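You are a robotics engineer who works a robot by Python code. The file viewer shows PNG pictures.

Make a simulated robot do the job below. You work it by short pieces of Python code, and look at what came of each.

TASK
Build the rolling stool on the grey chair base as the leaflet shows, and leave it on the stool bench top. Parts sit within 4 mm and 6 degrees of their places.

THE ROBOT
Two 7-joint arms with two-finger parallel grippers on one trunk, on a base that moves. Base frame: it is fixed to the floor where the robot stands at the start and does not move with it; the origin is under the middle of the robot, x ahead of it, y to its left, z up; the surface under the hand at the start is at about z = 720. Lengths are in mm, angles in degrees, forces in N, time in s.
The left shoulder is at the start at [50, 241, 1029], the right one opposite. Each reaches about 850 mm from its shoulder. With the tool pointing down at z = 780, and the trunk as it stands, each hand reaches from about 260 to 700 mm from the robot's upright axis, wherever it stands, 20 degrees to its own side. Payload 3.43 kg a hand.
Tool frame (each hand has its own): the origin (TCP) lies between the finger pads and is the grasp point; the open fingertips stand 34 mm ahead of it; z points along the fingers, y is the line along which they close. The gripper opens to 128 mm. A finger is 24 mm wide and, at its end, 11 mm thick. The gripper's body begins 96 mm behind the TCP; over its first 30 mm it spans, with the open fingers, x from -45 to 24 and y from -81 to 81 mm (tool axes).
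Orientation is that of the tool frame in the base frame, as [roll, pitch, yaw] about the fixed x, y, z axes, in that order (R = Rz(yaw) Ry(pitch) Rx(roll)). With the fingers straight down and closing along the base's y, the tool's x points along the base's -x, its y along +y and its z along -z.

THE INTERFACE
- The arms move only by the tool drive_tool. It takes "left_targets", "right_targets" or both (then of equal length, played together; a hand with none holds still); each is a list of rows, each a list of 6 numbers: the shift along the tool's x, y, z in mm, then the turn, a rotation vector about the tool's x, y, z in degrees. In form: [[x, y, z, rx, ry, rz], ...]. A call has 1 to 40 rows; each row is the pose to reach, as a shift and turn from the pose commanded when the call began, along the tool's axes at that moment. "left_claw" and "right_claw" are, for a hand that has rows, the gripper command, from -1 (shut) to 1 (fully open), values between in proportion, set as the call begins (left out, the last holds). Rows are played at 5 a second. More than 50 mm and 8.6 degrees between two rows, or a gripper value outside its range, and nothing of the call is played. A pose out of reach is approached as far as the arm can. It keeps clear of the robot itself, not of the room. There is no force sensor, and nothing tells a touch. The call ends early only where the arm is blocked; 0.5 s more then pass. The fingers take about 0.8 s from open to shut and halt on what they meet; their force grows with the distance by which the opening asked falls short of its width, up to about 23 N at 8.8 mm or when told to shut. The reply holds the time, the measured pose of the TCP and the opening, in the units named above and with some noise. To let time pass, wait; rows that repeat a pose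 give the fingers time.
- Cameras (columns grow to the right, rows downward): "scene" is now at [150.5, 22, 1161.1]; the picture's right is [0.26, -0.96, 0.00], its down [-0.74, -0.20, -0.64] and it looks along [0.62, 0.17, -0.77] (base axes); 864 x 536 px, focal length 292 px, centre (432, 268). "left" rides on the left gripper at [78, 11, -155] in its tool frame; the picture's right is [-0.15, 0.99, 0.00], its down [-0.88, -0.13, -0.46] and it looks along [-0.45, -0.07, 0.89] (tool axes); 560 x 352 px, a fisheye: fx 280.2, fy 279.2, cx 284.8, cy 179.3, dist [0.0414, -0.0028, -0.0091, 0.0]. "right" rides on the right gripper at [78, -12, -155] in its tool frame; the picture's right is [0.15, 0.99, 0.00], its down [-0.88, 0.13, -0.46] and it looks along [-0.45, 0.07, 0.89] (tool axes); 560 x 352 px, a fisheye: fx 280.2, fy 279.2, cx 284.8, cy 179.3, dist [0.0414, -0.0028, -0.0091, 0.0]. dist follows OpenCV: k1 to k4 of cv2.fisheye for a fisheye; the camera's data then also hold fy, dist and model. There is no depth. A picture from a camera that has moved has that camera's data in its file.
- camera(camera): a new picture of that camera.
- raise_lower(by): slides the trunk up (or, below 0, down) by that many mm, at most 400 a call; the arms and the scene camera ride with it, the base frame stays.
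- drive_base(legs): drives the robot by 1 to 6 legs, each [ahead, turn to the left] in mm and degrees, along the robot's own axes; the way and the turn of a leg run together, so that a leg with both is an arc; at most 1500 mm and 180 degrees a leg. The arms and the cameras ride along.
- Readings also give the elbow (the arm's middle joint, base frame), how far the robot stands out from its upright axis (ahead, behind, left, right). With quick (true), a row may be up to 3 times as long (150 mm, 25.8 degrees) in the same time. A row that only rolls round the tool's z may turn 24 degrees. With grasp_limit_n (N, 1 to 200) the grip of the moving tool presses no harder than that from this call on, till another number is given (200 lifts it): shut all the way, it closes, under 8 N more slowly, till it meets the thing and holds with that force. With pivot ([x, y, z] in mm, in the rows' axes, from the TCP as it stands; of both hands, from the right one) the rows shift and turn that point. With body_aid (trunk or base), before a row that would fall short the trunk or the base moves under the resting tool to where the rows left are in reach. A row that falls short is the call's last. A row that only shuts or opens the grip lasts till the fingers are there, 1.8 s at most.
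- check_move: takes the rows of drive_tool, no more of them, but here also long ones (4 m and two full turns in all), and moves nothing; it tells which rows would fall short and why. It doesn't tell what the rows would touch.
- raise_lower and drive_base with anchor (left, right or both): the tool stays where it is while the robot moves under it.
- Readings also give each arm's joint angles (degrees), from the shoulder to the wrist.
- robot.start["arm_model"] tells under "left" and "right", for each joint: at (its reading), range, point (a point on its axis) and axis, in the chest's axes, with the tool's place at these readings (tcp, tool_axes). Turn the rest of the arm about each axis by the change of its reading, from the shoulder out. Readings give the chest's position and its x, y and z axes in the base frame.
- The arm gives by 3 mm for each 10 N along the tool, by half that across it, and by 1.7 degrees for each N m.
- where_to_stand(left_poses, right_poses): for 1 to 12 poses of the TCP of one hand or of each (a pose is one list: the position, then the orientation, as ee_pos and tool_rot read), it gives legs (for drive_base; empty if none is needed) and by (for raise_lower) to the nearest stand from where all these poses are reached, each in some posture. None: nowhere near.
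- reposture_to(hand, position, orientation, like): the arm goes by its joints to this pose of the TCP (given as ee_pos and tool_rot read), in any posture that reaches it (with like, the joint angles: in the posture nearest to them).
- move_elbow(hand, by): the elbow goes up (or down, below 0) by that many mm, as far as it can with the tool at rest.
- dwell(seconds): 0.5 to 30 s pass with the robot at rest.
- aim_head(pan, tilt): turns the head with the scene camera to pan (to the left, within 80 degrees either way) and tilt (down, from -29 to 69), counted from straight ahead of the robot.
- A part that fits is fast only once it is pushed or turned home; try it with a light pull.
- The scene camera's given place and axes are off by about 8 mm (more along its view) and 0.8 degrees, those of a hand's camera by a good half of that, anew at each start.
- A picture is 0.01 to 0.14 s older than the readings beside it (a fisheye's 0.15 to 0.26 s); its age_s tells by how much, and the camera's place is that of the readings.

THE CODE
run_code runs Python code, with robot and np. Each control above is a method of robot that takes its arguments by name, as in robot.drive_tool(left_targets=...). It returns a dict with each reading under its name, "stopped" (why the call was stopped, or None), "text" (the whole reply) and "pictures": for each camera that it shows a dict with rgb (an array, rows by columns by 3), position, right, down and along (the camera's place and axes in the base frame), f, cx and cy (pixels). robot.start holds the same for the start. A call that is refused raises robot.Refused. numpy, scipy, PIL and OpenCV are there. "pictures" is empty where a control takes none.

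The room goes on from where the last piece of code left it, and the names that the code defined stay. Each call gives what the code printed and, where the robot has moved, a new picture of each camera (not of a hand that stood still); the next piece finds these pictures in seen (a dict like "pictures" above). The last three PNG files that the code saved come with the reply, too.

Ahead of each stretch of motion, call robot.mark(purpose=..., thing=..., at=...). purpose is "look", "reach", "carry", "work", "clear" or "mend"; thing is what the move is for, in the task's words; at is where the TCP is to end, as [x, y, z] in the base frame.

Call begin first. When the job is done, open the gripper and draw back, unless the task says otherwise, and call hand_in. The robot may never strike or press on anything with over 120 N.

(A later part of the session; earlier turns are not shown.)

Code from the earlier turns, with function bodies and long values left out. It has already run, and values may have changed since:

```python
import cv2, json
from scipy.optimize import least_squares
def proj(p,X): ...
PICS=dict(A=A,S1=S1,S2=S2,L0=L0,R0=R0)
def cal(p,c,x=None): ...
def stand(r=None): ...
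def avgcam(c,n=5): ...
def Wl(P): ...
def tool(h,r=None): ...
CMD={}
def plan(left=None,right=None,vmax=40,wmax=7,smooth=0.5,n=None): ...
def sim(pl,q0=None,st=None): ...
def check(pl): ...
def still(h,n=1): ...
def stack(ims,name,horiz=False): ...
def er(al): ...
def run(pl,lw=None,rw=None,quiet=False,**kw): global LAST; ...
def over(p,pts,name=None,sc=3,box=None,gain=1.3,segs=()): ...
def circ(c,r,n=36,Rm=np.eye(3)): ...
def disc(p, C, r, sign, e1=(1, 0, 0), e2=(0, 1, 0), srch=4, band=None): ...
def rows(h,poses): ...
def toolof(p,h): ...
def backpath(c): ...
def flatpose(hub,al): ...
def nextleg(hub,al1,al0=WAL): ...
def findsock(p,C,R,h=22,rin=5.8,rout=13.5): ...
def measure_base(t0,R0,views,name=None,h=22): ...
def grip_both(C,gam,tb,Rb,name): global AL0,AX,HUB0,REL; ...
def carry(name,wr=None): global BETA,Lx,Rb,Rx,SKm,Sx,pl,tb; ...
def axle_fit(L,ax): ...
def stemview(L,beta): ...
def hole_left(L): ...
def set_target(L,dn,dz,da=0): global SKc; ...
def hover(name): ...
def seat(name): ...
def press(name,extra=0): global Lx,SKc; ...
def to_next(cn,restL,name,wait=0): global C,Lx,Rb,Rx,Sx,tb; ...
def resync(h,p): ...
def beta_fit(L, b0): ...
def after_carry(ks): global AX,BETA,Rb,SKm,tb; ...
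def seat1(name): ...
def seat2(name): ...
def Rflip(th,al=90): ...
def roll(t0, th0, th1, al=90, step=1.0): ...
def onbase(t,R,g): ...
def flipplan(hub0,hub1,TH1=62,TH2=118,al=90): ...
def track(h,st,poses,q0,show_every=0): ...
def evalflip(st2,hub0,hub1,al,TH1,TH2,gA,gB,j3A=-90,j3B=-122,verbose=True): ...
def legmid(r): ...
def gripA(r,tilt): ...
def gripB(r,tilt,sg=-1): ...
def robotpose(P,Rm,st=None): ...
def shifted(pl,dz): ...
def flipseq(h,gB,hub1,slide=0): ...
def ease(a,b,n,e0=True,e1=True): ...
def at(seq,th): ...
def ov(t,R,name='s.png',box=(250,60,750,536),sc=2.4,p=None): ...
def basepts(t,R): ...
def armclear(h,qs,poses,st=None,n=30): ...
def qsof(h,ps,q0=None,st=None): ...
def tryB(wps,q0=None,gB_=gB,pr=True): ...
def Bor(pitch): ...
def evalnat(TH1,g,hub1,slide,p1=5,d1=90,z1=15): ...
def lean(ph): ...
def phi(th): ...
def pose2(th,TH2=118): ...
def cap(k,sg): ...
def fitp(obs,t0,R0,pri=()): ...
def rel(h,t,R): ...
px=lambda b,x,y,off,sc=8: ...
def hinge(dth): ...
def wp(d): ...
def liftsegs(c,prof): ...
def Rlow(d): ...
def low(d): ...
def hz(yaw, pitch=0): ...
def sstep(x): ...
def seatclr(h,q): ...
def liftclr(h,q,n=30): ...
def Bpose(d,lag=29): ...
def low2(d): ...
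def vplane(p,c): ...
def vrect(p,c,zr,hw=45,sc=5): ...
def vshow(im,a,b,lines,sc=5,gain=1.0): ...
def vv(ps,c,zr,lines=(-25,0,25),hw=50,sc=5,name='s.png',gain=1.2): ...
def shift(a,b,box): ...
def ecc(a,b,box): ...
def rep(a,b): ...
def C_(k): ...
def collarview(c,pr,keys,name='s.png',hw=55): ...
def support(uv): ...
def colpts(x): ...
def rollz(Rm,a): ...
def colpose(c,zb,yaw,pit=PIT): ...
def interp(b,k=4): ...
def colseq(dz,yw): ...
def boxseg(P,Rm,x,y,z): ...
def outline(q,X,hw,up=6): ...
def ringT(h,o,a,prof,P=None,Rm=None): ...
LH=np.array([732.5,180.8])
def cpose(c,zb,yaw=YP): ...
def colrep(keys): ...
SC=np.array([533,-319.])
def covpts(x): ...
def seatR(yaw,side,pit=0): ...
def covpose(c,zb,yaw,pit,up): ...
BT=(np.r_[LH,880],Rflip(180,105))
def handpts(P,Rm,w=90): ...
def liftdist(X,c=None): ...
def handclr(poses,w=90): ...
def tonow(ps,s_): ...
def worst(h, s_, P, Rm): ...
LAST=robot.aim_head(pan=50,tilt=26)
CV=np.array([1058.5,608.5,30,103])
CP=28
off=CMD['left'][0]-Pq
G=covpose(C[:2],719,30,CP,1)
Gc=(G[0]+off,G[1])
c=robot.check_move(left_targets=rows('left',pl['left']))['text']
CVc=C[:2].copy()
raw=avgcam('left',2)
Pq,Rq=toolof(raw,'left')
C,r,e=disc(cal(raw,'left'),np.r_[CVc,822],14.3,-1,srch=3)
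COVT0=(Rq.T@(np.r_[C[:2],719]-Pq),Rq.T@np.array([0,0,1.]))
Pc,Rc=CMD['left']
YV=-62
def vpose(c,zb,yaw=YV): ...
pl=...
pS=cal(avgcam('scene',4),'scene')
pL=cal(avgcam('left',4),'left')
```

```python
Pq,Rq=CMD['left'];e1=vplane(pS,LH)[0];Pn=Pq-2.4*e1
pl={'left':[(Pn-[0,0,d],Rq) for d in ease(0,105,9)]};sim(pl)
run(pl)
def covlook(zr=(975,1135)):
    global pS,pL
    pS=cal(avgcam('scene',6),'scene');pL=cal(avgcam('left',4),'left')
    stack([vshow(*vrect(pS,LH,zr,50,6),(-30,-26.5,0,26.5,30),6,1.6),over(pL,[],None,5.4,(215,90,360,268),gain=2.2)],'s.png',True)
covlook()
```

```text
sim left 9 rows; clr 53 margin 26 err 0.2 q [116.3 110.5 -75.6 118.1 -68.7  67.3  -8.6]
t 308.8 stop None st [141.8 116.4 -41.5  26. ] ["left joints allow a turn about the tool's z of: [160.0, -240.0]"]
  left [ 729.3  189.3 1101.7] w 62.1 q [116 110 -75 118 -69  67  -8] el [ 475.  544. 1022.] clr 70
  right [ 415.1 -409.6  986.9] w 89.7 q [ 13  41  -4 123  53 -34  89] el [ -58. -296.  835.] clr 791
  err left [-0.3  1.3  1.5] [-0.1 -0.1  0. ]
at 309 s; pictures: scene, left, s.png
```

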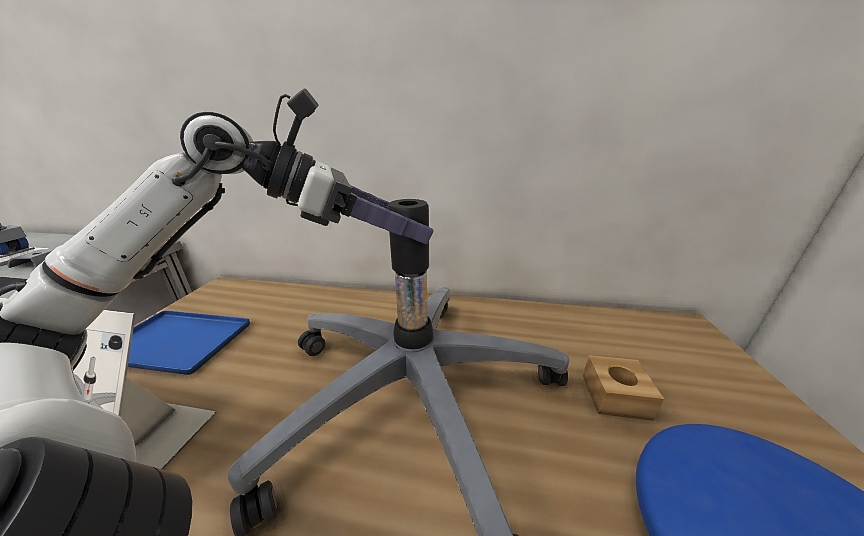

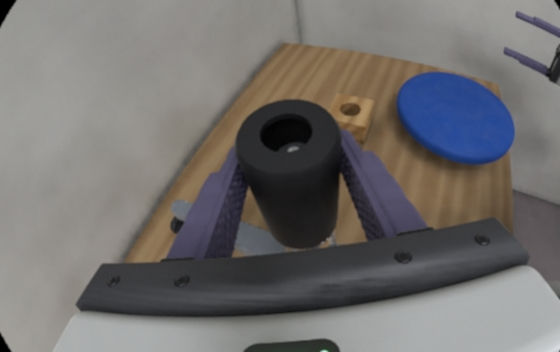

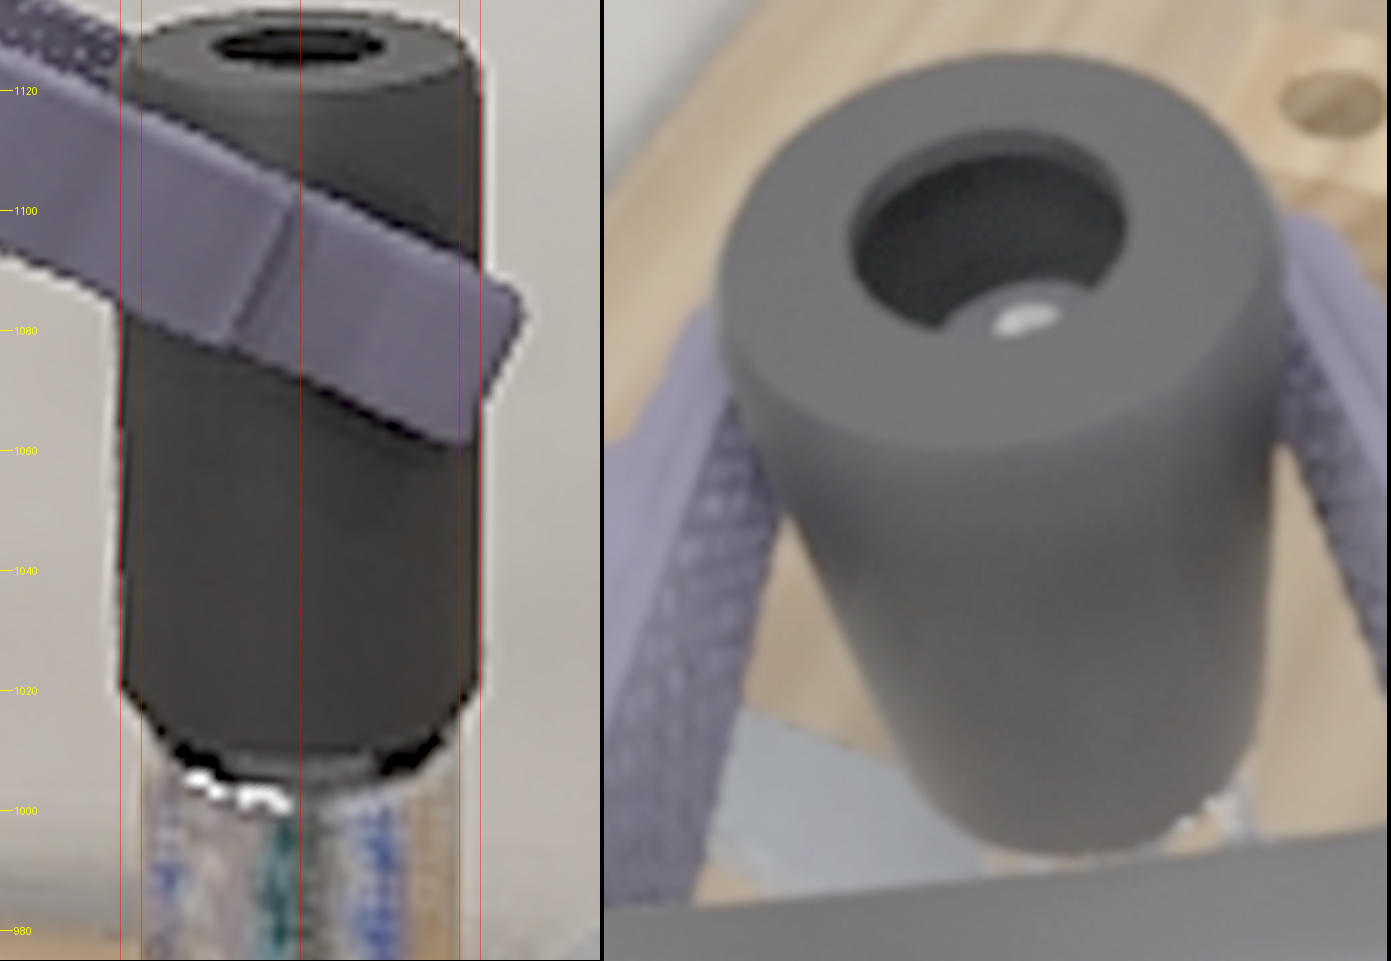

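```python
def pinoff():
    Pq,Rq=tool('left');Ct=Pq+Rq@(COVT0[0]+104*COVT0[1]);C,r,e=disc(pL,Ct,29,-1,srch=2.5) if False else disc(pL,Ct,14.3,-1,srch=2.5);print(C,r,e)
    im,a,b=vrect(pL,C[:2],(C[2]-125,C[2]+35),40,8);vshow(im,a,b,(-30,-14.3,0,14.3,30),8,2.2).save('s.png');return C
C=pinoff();print(vplane(pL,C[:2])[0])
```

```text
[ 731.5  183.5 1128.6] 14.631201730004415 0.10041022029682267
[-0.8 -0.5  0. ]
at 309 s; pictures: s.png
```

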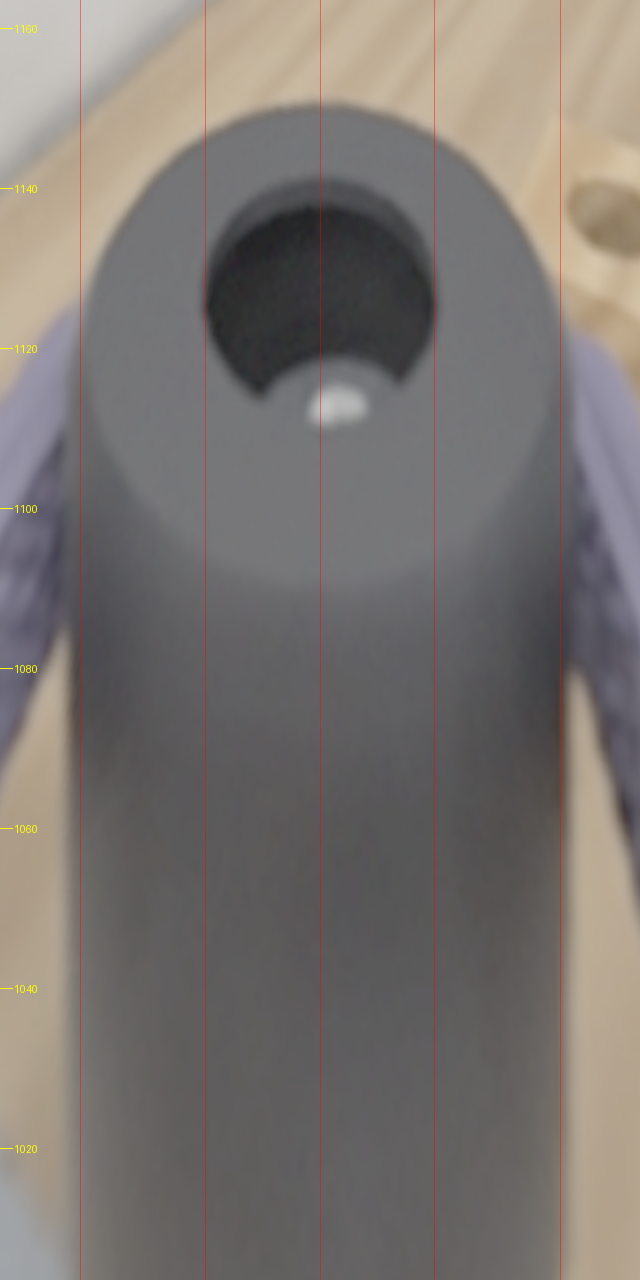

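```python
Pq,Rq=CMD['left'];Pn=Pq+[-2.3,-0.67,-4]
run({'left':[(Pq+[-1.7,-.5,-2],Rq),(Pn,Rq),(Pn,Rq)]})
def covlook(zr=(975,1135)):
    global pS,pL
    pS=cal(avgcam('scene',6),'scene');pL=cal(avgcam('left',4),'left')
    Pq,Rq=tool('left');Ct=Pq+Rq@(COVT0[0]+104*COVT0[1]);C,r,e=disc(pL,Ct,14.3,-1,srch=2.5)
    stack([vshow(*vrect(pS,LH,zr,50,6),(-30,-26.5,0,26.5,30),6,1.6),vshow(*vrect(pL,C[:2],(C[2]-50,C[2]+35),40,10),(-30,-14.3,0,14.3,30),10,2.2)],'s.png',True)
covlook()
```

```text
t 309.7 stop None st [141.8 116.4 -41.5  26. ] ["left joints allow a turn about the tool's z of: [160.0, -240.0]"]
  left [ 727.2  187.6 1097.5] w 62.1 q [115 111 -75 118 -69  66  -8] el [ 472.  545. 1020.] clr 72
  right [ 415.1 -409.6  986.6] w 89.7 q [ 13  41  -4 123  53 -34  89] el [ -58. -296.  835.] clr 791
  err left [-0.1  0.3  1.3] [ 0.  -0.1  0. ]
at 310 s; pictures: scene, left, s.png
```

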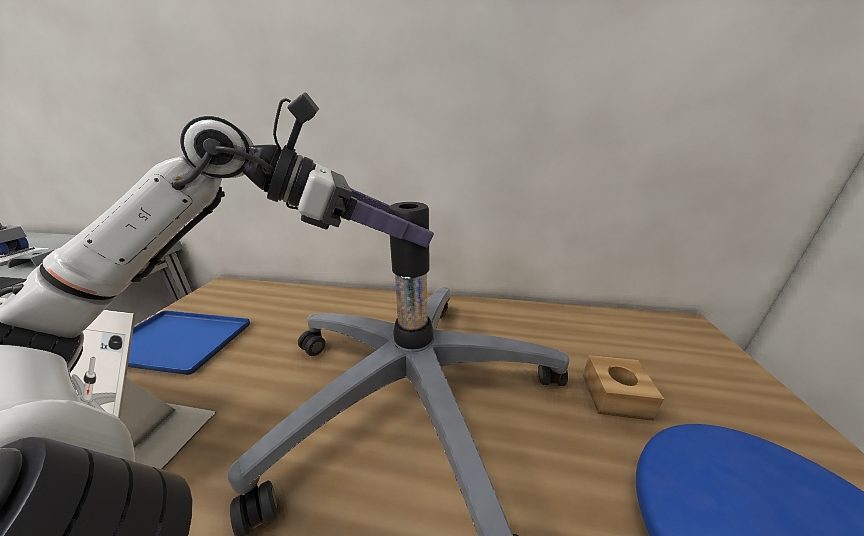

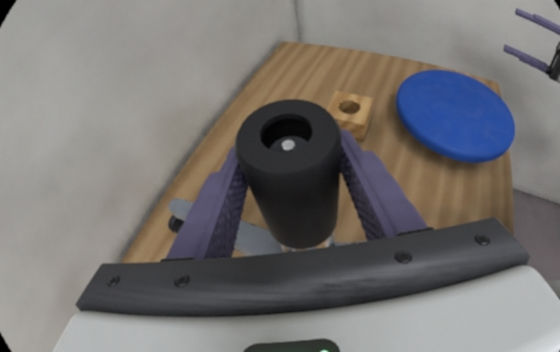

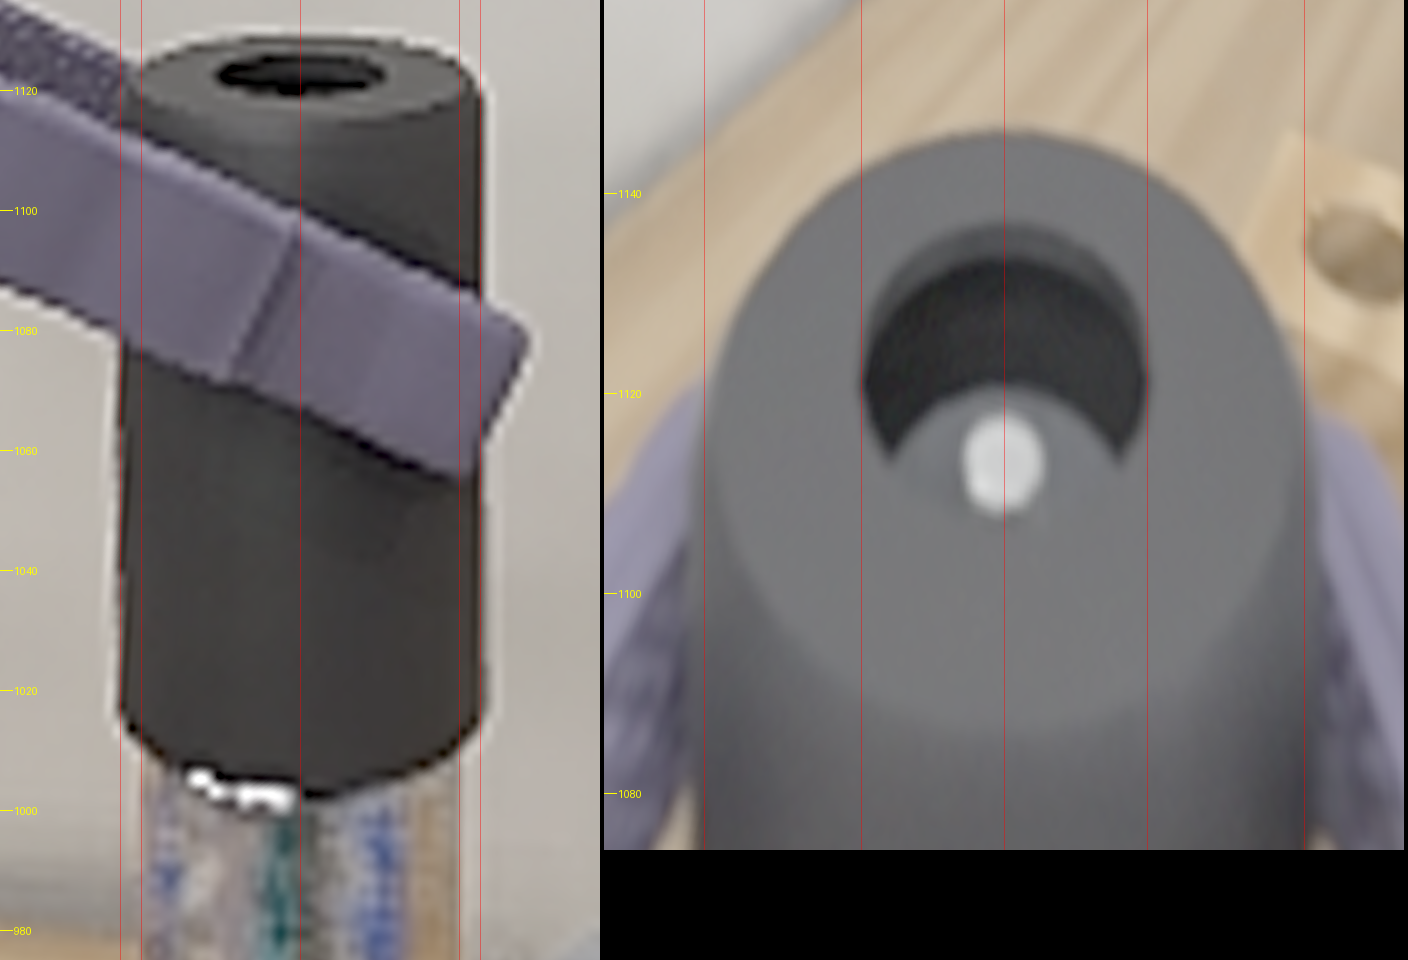

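```python
Pq,Rq=CMD['left'];ez=lambda:(tool('left')[0]-CMD['left'][0])[2]
run({'left':[(Pq-[0,0,d],Rq) for d in (2,4.5,7.5,10,11)]},quiet=True);print(ez());assert ez()<3.5
run({'left':[(Pq-[0,0,d],Rq) for d in (13,16,19,21.5,23)]});covlook((955,1115))
```

```text
0.2468647845855685
t 312.3 stop None st [141.8 116.4 -41.5  26. ] ["left joints allow a turn about the tool's z of: [160.0, -250.0]"]
  left [ 728.3  187.6 1074.3] w 62.1 q [114 114 -78 121 -69  63 -11] el [ 459.  550. 1014.] clr 80
  right [ 415.1 -409.6  986.7] w 89.7 q [ 13  41  -4 123  53 -34  89] el [ -58. -296.  835.] clr 791
  err left [1.  0.3 1.1] [ 0.  -0.1  0. ]
at 312 s; pictures: scene, left, s.png
```

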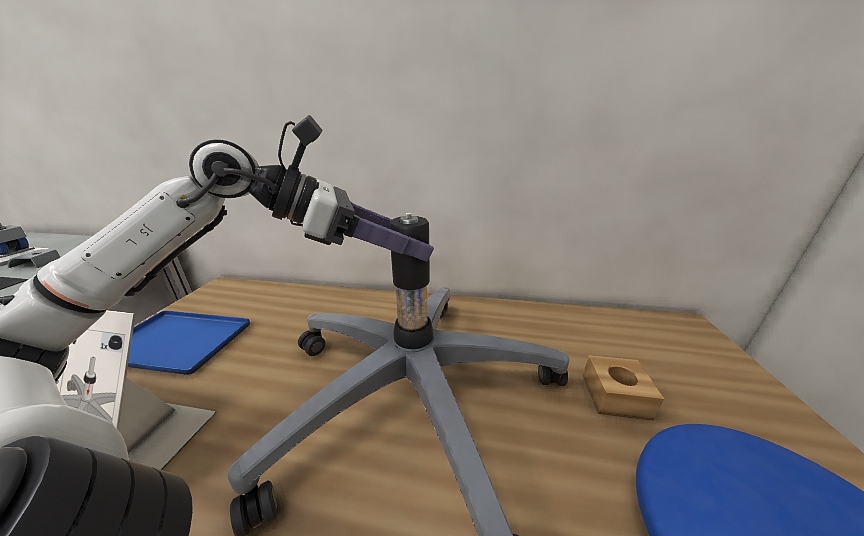

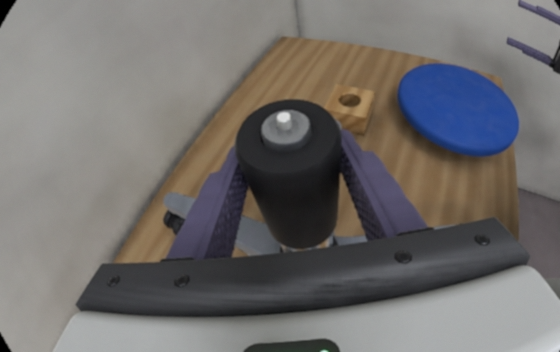

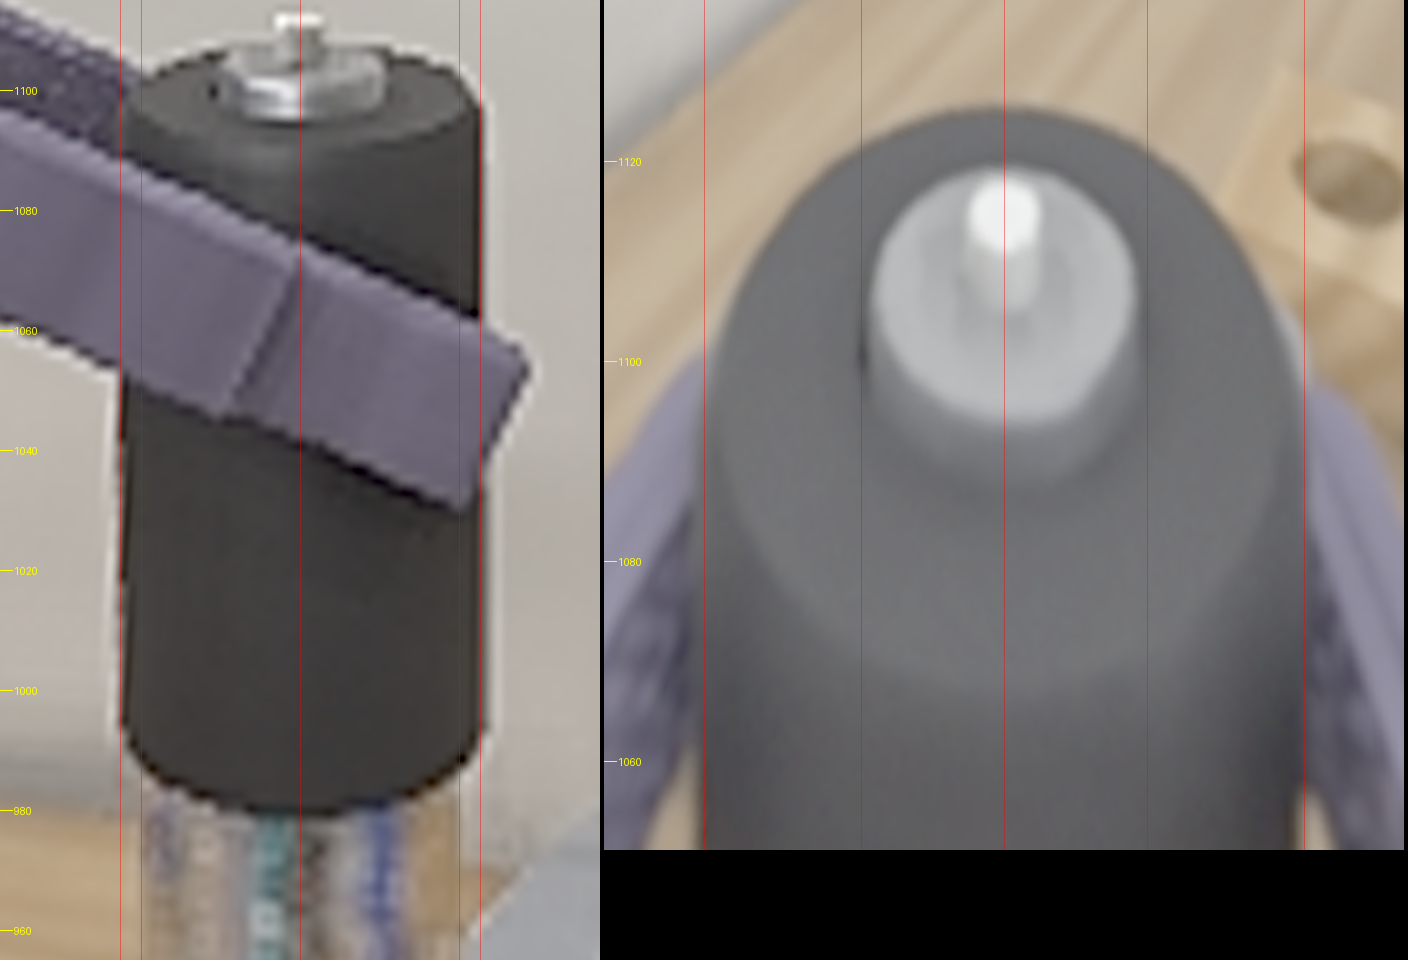

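```python
Pq,Rq=CMD['left']
pl={'left':[(Pq-[0,0,d],Rq) for d in ease(0,74,8)]};sim(pl);c=robot.check_move(left_targets=rows('left',pl['left']+[(Pq-[0,0,95],Rq)]))['text'];print(c);assert 'every row' in c
run(pl)
pS=cal(avgcam('scene',5),'scene');PICS['S40']=pS;vv((pS,),LH,(850,1125),lines=(0,),hw=55,sc=4,gain=1.8)
```

```text
sim left 8 rows; clr 82 margin 18 err 0.3 q [112.3 121.3 -91.  125.6 -70.9  51.8 -19. ]
every row is in reach
t 314.1 stop None st [141.8 116.4 -41.5  27.2] ["left joints allow a turn about the tool's z of: [150.0, -290.0]"]
  left [726.6 186.3 999.5] w 62.1 q [113 121 -92 126 -72  51 -18] el [ 426.  560. 1001.] clr 85
  right [ 415.1 -409.6  986.7] w 89.7 q [ 13  41  -4 123  53 -34  88] el [ -65. -291.  831.] clr 792
  err left [-0.8 -1.   0.3] [ 0.1 -0.1  0.1]
at 314 s; pictures: scene, left, s.png
```

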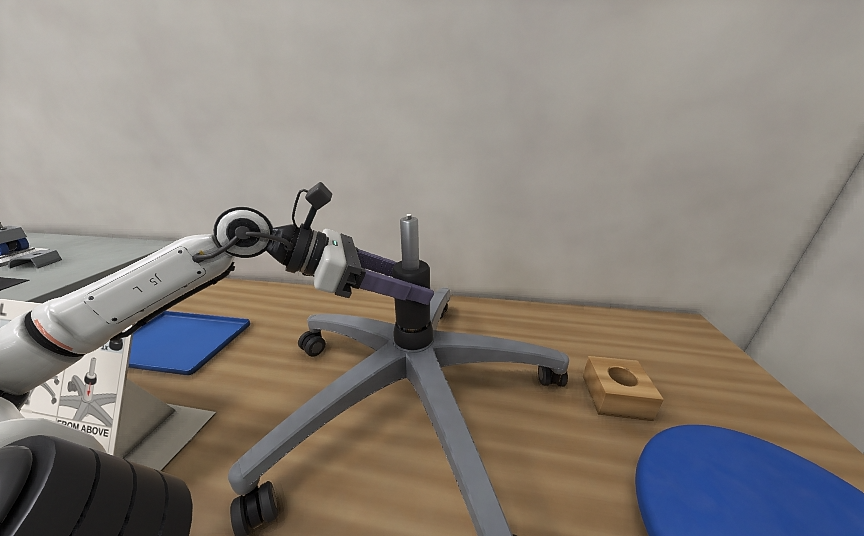

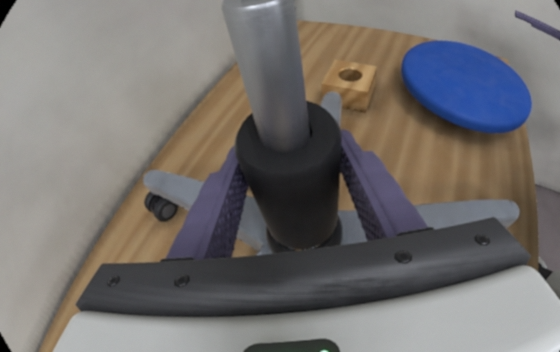

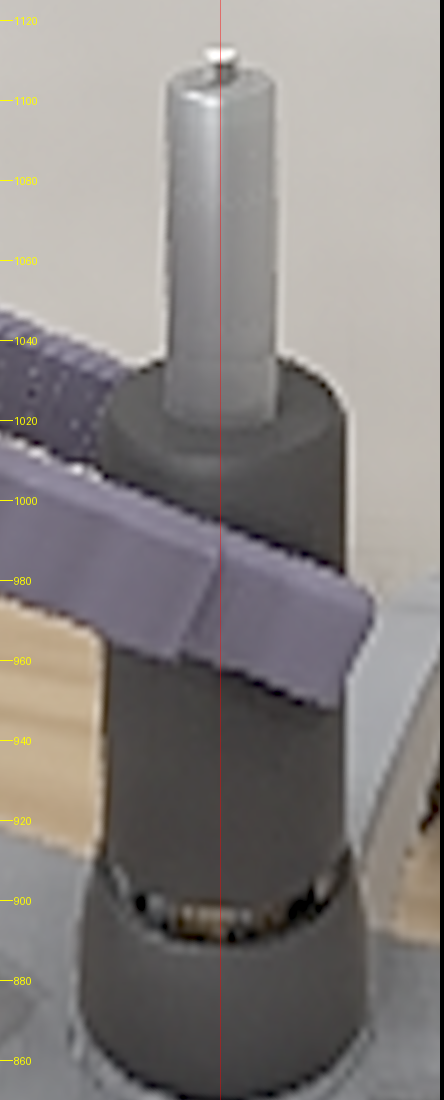

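```python
Pq,Rq=CMD['left']
robot.mark(purpose='work',thing='cover (press it home)',at=Wl(Pq-[0,0,8]))
run({'left':[(Pq-[0,0,d],Rq) for d in (3,7,11,14.5,17,17.5)]})
pS=cal(avgcam('scene',5),'scene');PICS['S41']=pS;PICS['L41']=cal(avgcam('left',4),'left');vv((PICS['S40'],pS),LH,(850,1125),lines=(0,),hw=55,sc=4,gain=1.8)
for n,b in dict(top=(392,256,436,275),hand=(315,228,365,298),pin=(398,208,420,232),legs=(395,348,440,385)).items(): print(n,ecc(PICS['S40'],pS,b))
print(proj(pS,np.r_[LH,1021])-proj(pS,np.r_[LH,1020]))
```

```text
t 315.4 stop None st [141.8 116.4 -41.5  26.9] ["left joints allow a turn about the tool's z of: [150.0, -300.0]"]
  left [727.1 187.4 994.3] w 62.4 q [112 122 -93 126 -71  49 -21] el [414. 561. 997.] clr 85
  right [ 416.2 -409.9  988.3] w 89.7 q [ 13  41  -4 123  53 -33  88] el [ -61. -294.  831.] clr 791
  err left [-0.2  0.1 12.6] [-1.3 -1.1  0.2]
top [-0.11, 2.57]
hand [-0.3, 5.21]
pin [0.33, 0.75]
legs [0.13, 0.21]
[-0.  -0.5]
at 315 s; pictures: scene, left, s.png
```

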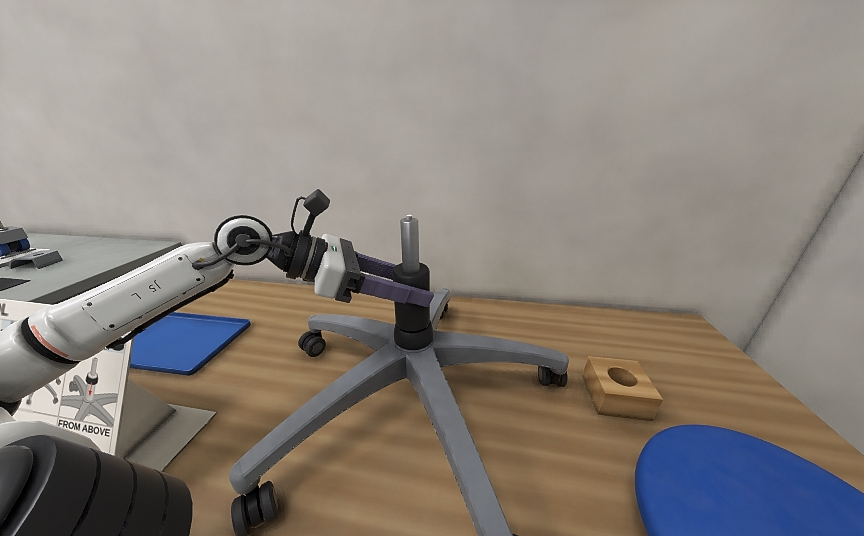

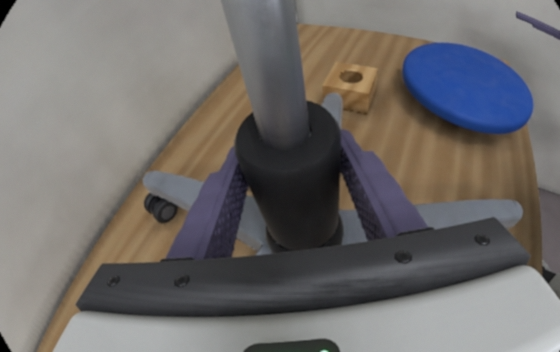

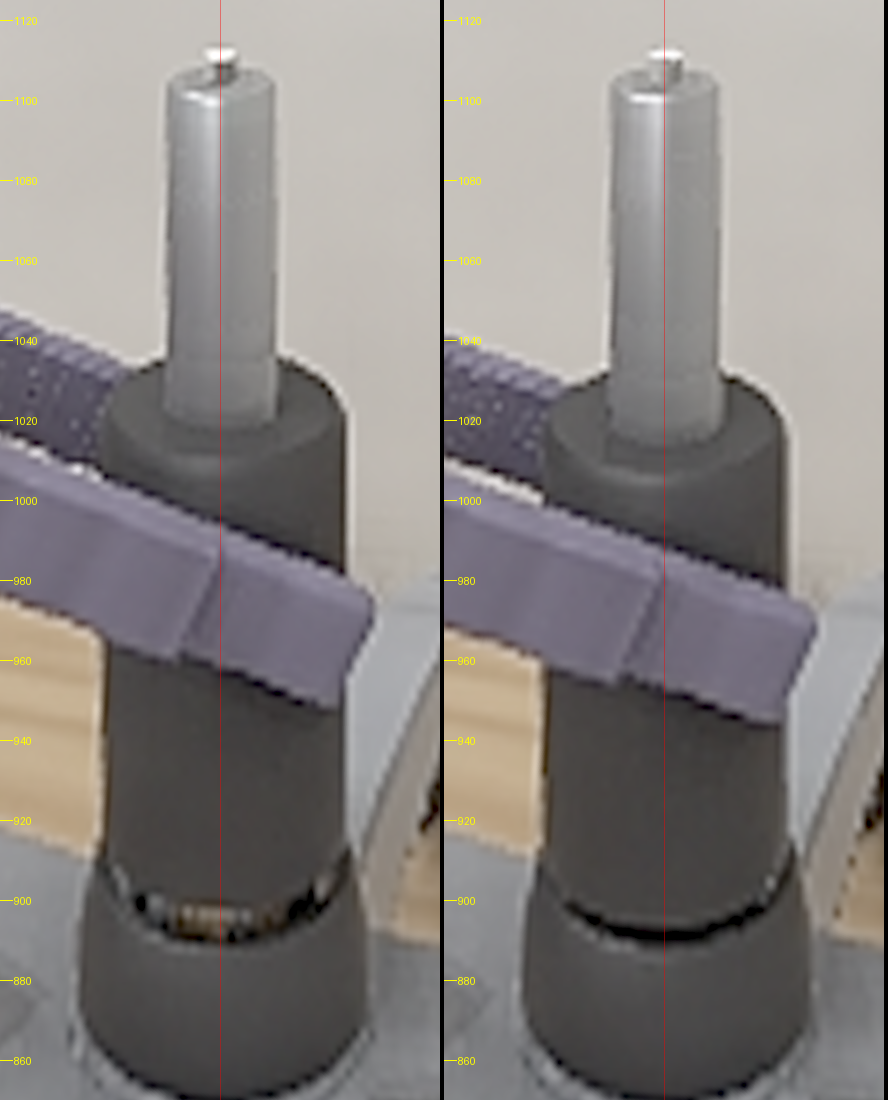

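```python
robot.mark(purpose='work',thing='cover (light pull)',at=Wl(Pq-[0,0,3]))
run({'left':[(Pq-[0,0,d],Rq) for d in (13,7.5,4,3,2.8,2.8)]})
pS=cal(avgcam('scene',8),'scene');PICS['S42']=pS;PICS['L42']=cal(avgcam('left',4),'left');vv((PICS['S40'],PICS['S41'],pS),LH,(850,1125),lines=(0,),hw=55,sc=4,gain=1.8)
for n,b in dict(top=(392,256,436,275),hand=(315,228,365,298),finger=(365,272,436,308),pin=(398,208,420,232),legs=(395,348,440,385)).items(): print(n,[ecc(PICS['S40'],PICS[k],b) for k in ('S41','S42')])
```

```text
t 316.7 stop None st [141.8 116.4 -41.5  27.6] ["left joints allow a turn about the tool's z of: [150.0, -290.0]"]
  left [728.5 187.  996.5] w 62.3 q [113 121 -92 126 -72  51 -19] el [422. 561. 998.] clr 85
  right [ 415.8 -411.2  987.9] w 89.7 q [ 13  41  -4 123  53 -34  89] el [ -63. -294.  832.] clr 792
  err left [ 1.2 -0.3  0.1] [-0.1 -0.3  0. ]
top [[-0.11, 2.57], [-0.01, 1.26]]
hand [[-0.3, 5.21], [0.14, 2.1]]
finger [[-0.29, 3.21], [-0.25, 1.65]]
pin [[0.33, 0.75], [-0.01, -0.33]]
legs [[0.13, 0.21], [-0.07, -0.32]]
at 317 s; pictures: scene, s.png
```

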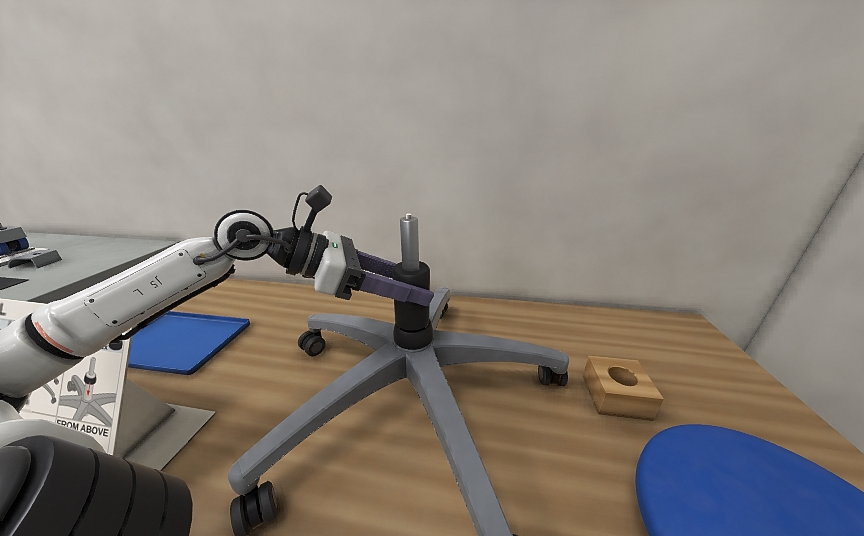

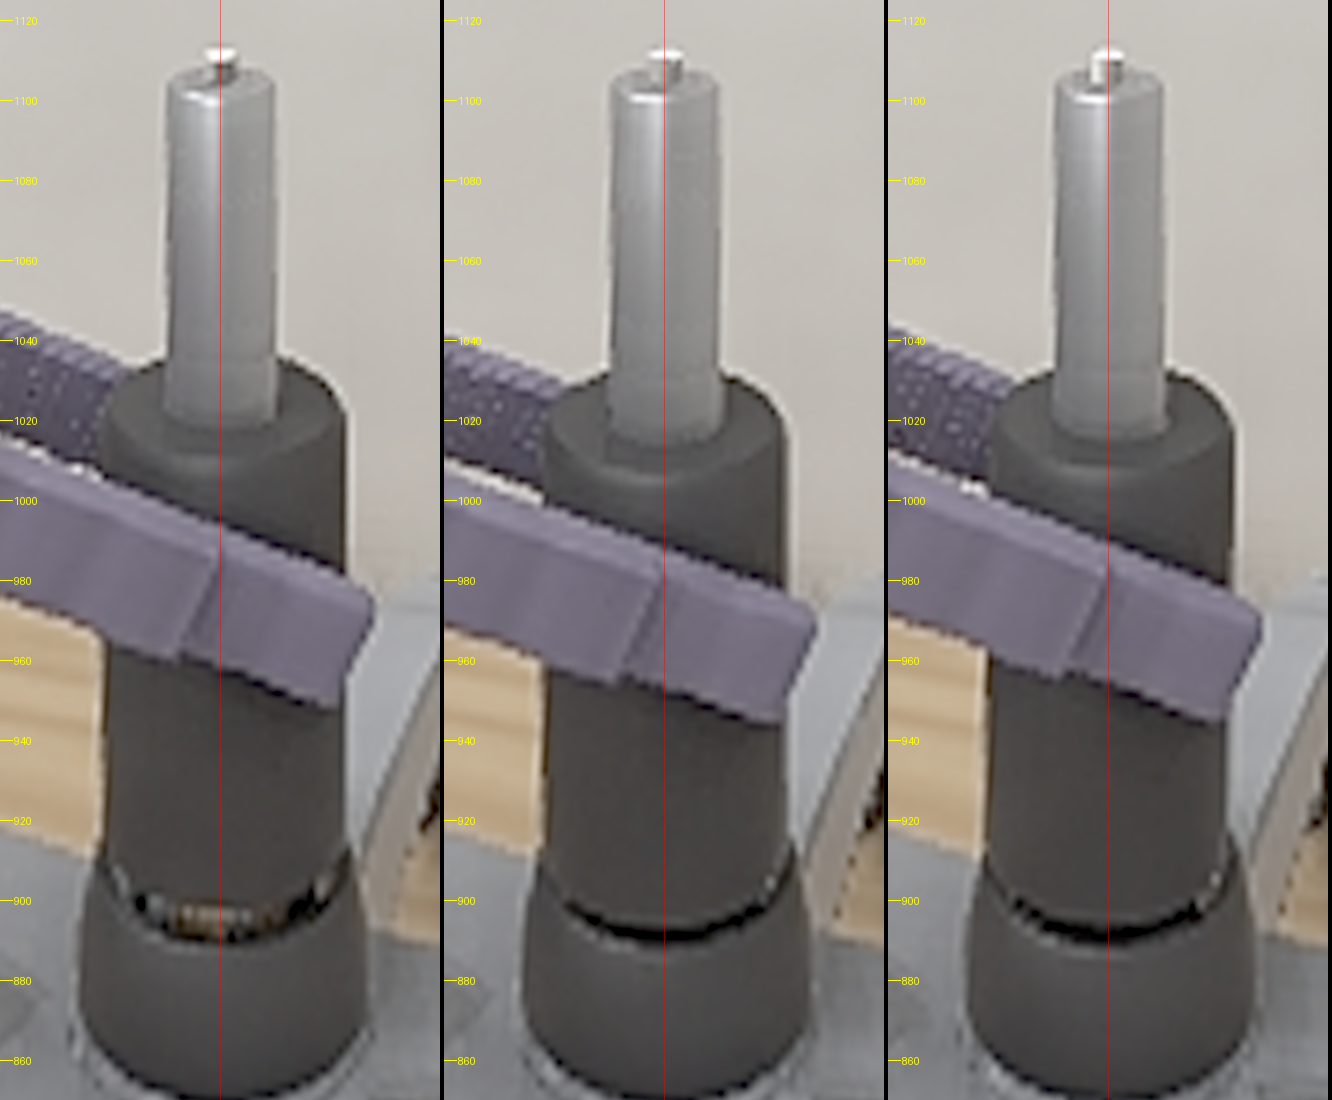

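```python
def bluepts(q,X,up=4):
    c=cv2.resize(q['rgb'].astype(np.float32),None,fx=up,fy=up,interpolation=cv2.INTER_CUBIC);g=(c[...,2]-c[...,0])/(c[...,2]+c[...,0]+12)
    msk=cv2.GaussianBlur(g,(0,0),1.5)>.17;n,lab=cv2.connectedComponents(msk.astype(np.uint8));m=(proj(q,X)*up).astype(int);k=lab[m[1],m[0]]
    cs=cv2.findContours((lab==k).astype(np.uint8),cv2.RETR_EXTERNAL,cv2.CHAIN_APPROX_NONE)[0];c=max(cs,key=len)[:,0,:].astype(float);return (c+.5)/up-.5
def torus(c,R,z,rho,rhz=None,n=72):
    rhz=rhz or rho;return np.vstack([circ(np.r_[c,z+rhz*np.sin(a)],R-rho+rho*np.cos(a),n) for a in np.radians(np.arange(-90,91,15))])
vs=[C_('A'),PICS['S35'],PICS['S36'],PICS['L42'],C_('R1')];ol=[support(bluepts(q,np.r_[SC,785])) for q in vs]
s=least_squares(lambda x:np.concatenate([(support(proj(q,torus(x[:2],*x[2:])))-o) for q,o in zip(vs,ol)]),[533,-319,158,778,15,15],loss='soft_l1',f_scale=.4)
print(s.x,np.abs(s.fun).reshape(len(vs),-1).mean(1));SX=s.x
q=PICS['R35']
stack([over(PICS['L42'],[],None,5,(390,30,545,145),gain=1.7,segs=[circ(np.r_[SX[:2],SX[3]],SX[2],72)]),over(PICS['S35'],[],None,4.6,(420,160,590,285),gain=1.7,segs=[circ(np.r_[SX[:2],SX[3]],SX[2],72)])],'s.png',True)
```

```text
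[ 532.6 -318.3  158.6  780.3    3.4   13.4] [0.3 0.2 0.2 0.3 0.5]
at 317 s; pictures: s.png
```

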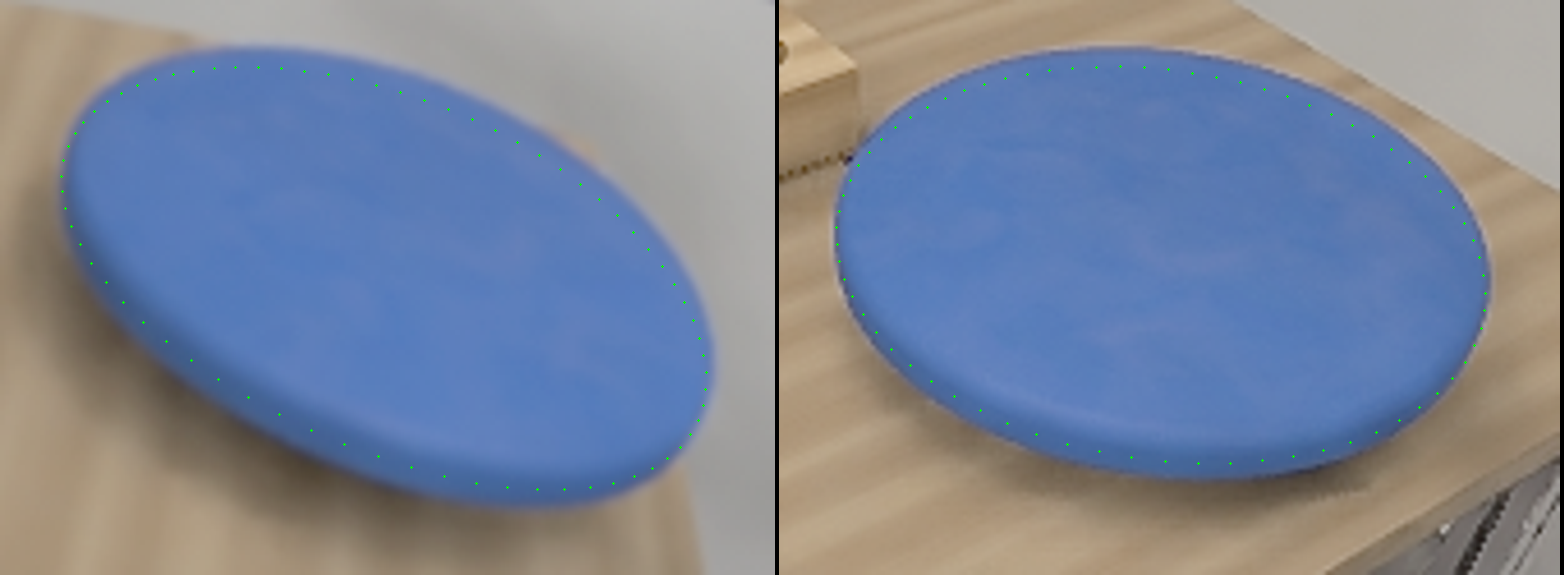

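```python
SC=SX[:2].copy();YS=-5;RS=92
Rs=seatR(YS,-1);Ps=np.r_[SC-RS*er(YS)[:2],781];preS=np.r_[SC-222*er(YS)[:2],779]
YR=65;YL=-75;RLh=seatR(YL,-1);PLg=np.r_[LH+125*er(YR)[:2],1137];PLv=PLg-RLh[:,2]*118
print(RLh[:,0],PLv)
Pl,Rl=CMD['left']
pl=plan(left=[(Pl-Rl[:,2]*95,Rl,.8),(PLv,RLh)],right=[(preS+[-8,-10,130],Rs),(preS,Rs,.7)])
res=sim(pl);check(pl)
print(handclr(pl['left'],86).T,[worst('left',stand(),*x)[1] for x in pl['left'][3::4]])
def seatdist(X): return np.hypot(np.maximum(0,np.hypot(X[:,0]-SC[0],X[:,1]-SC[1])-159),np.maximum(0,np.abs(X[:,2]-781)-18))
print([round(seatdist(handpts(P,Rm,80)).min()) for P,Rm in pl['right']])
wayR=[(preS,Rs),(Ps,Rs),(Ps+[0,0,120],Rs),(np.array([520,-160,1180.]),seatR(25,-1)),(np.r_[LH-RS*er(YR)[:2],1190],seatR(YR,-1)),(np.r_[LH-RS*er(YR)[:2],1125],seatR(YR,-1))]
rr=pl['right'][3::4]+[pl['right'][-1]]+interp(wayR,3);ll=pl['left'][3::4]+[pl['left'][-1]]*16
rr+=[rr[-1]]*3;ll+=[(PLg-RLh[:,2]*60,RLh),(PLg,RLh),(PLg-[0,0,15],RLh)]
print(len(rr),len(ll));check({'right':rr,'left':ll});sim({'right':interp(rr,3),'left':interp(ll,3)})
```

```text
[1.  0.3 0. ] [ 754.8  408.1 1137. ]
 sim left 19 rows; clr 48 margin 17 err 0.1 q [107.8 119.2 -76.2  70.9 -20.4  87.3  24.2]
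 sim right 19 rows; clr 784 margin 5 err 0.2 q [-24.1  62.5 -24.8 120.8  52.9  23.9  76.2]
 check: every row is in reach
[[ 12.  11.  17.  37.  49.  57.  62.  68.  74.  81.  91. 104. 117. 131. 145. 156. 165. 172. 173.]
 [ 92. 102. 117. 135. 145. 151. 158. 160. 163. 167. 172. 178. 185. 192. 201. 211. 221. 229. 230.]
 [243. 226. 205. 187. 176. 168. 162. 156. 151. 147. 143. 140. 134. 130. 125. 121. 118. 116. 116.]] [[86, 112, 137, 149, 149, 149], [62, 92, 116, 128, 130, 130], [45, 75, 100, 117, 124, 125], [35, 63, 88, 106, 117, 122]]
[122, 121, 118, 108, 97, 86, 75, 67, 60, 51, 41, 34, 33, 32, 31, 31, 35, 36, 35]
23 23
 check: right hand would fall short: row 17, 18, 19, 20, 21, 22 (row 17: the arm would meet the robot's body; short by 24.0 mm and 3.0 degrees; the last pose is in reach with the trunk moved by 50.0 mm; with body_aid the robot looks for a place from which the rows are in reach)
 sim right 66 rows; clr 452 margin 1 err 0.2 q [ 83.4 -21.4 -56.9  45.1 132.  -50.2  25.7]
 sim left 66 rows; clr 35 margin 18 err 0.1 q [109.  116.3 -85.8  87.5 -19.5  66.2  22.8]
at 317 s; pictures: scene
```

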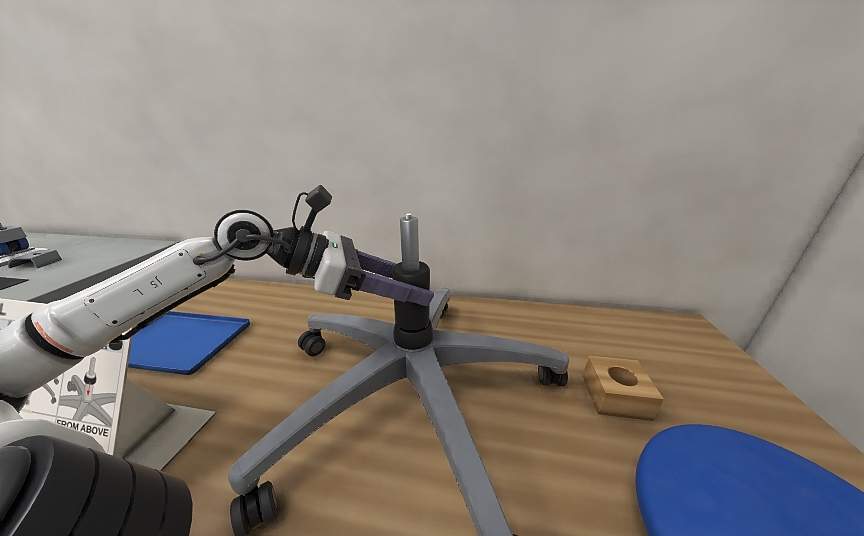

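```python
for YR in (35,45,55):
    wayR=[(preS,Rs),(Ps,Rs),(Ps+[0,0,120],Rs),(np.array([500,-170,1170.]),seatR(15,-1)),(np.r_[LH-RS*er(YR)[:2],1190],seatR(YR,-1)),(np.r_[LH-RS*er(YR)[:2],1122],seatR(YR,-1))]
    rr=pl['right'][3::4]+[pl['right'][-1]]+interp(wayR,3);ll=pl['left'][3::4]+[pl['left'][-1]]*16
    print(YR);check({'right':rr,'left':ll});sim({'right':interp(rr,3)})
```

```text
35
 check: every row is in reach
 sim right 57 rows; clr 420 margin 5 err 0.2 q [ 68.2 -17.5 -59.6  90.5  35.5 -38.5 113.8]
45
 check: every row is in reach
 sim right 57 rows; clr 432 margin 5 err 0.2 q [ 68.7 -16.7 -54.8  81.7  66.6 -34.7  83.2]
55
 check: every row is in reach
 sim right 57 rows; clr 442 margin 3 err 0.2 q [ 71.4 -18.9 -50.3  67.7  96.2 -40.8  52.6]
at 317 s; pictures: scene
```

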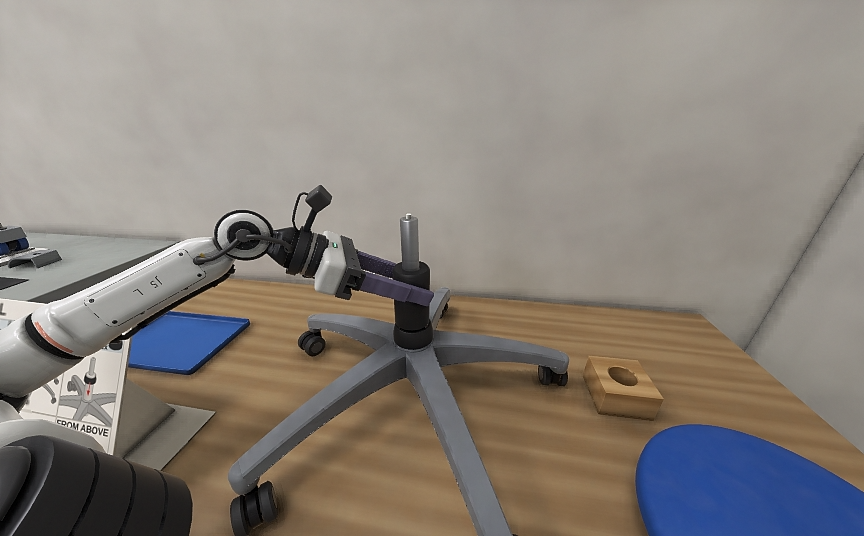

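```python
YR=50;YL=-85;RLh=seatR(YL,-1);PLg=np.r_[LH+125*er(YR)[:2],1137];PLv=PLg-RLh[:,2]*122
robot.mark(purpose='clear',thing='cover',at=Wl(PLv))
run({'left':[(Pq-[0,0,5],Rq)]*3},lw=84,quiet=True);print(LAST['left_grip_width']);assert LAST['left_grip_width']>75
Pl,Rl=CMD['left']
pl=plan(left=[(Pl-Rl[:,2]*95,Rl,.8),(PLv,RLh)],right=[(preS+[-8,-10,130],Rs),(preS,Rs,.7)])
res=sim(pl);c=robot.check_move(**{h+'_targets':rows(h,p) for h,p in pl.items()})['text'];print(c);assert 'every row' in c
print(handclr(pl['left'],84).min(0))
robot.mark(purpose='reach',thing='seat',at=Wl(Ps))
run(pl,rw=64)
PICS['R43']=cal(avgcam('right',5),'right');PICS['S43']=cal(avgcam('scene',4),'scene');PICS['L43']=cal(avgcam('left',4),'left')
```

```text
84.0
 sim left 19 rows; clr 36 margin 11 err 0.1 q [106.7 100.  -75.7  43.2 -20.6 104.1  18.8]
 sim right 19 rows; clr 784 margin 5 err 0.2 q [-24.1  62.5 -24.8 120.8  52.8  23.9  76.2]
every row is in reach
[ 10.  90. 164.]
t 321.6 stop None st [141.8 116.4 -41.5  27.8] ["left joints allow a turn about the tool's z of: [190.0, -160.0]", "right joints allow a turn about the tool's z of: [100.0, -350.0]"]
  left [ 801.6  396.9 1135.5] w 84.0 q [107 100 -76  44 -20 103  19] el [ 516.  521. 1050.] clr 36
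  right [ 311.3 -300.8  780.7] w 63.7 q [-23  63 -25 120  52  23  77] el [-194. -268.  909.] clr 788
  err left [-0.6 -1.2 -1.5] [0.1 0.1 0.2]
  err right [-0.1 -1.9  1.7] [-0.1  0.1  0.1]
at 322 s; pictures: scene, right, left
```

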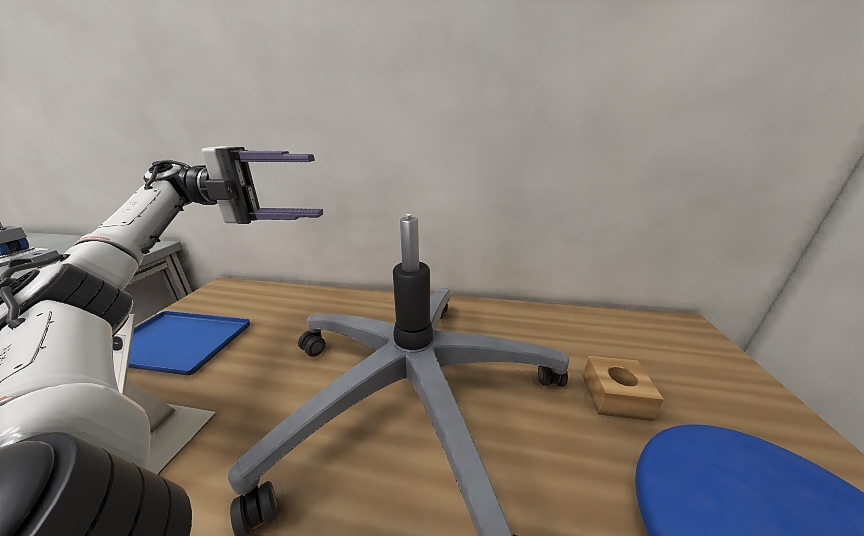

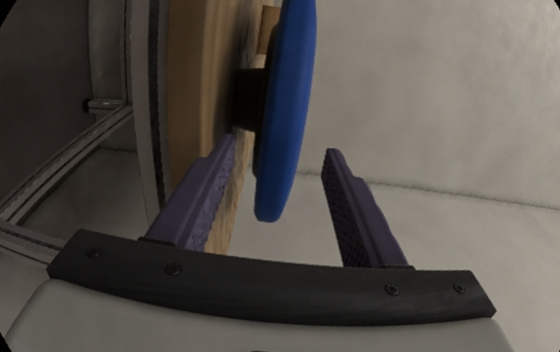

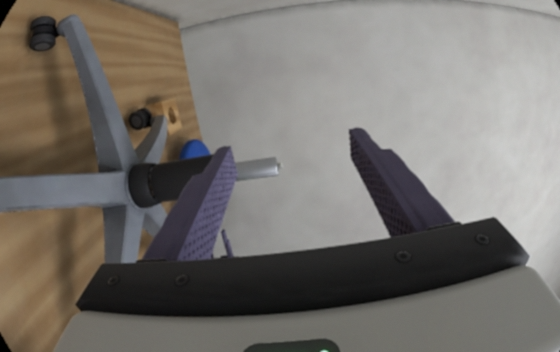

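```python
q=PICS['R43'];print(q['position'])
im,a,b=vrect(q,SC,(690,850),200,4.2);vshow(im,a,b,(-158,-120,-80,-40,0,40,80,120,158),4.2,2.6).save('s.png')
over(q,[],'t.png',4,(190,0,360,240),gain=2.6)
```

```text
[ 164.3 -210.4  773.5]
at 322 s; pictures: s.png, t.png
```

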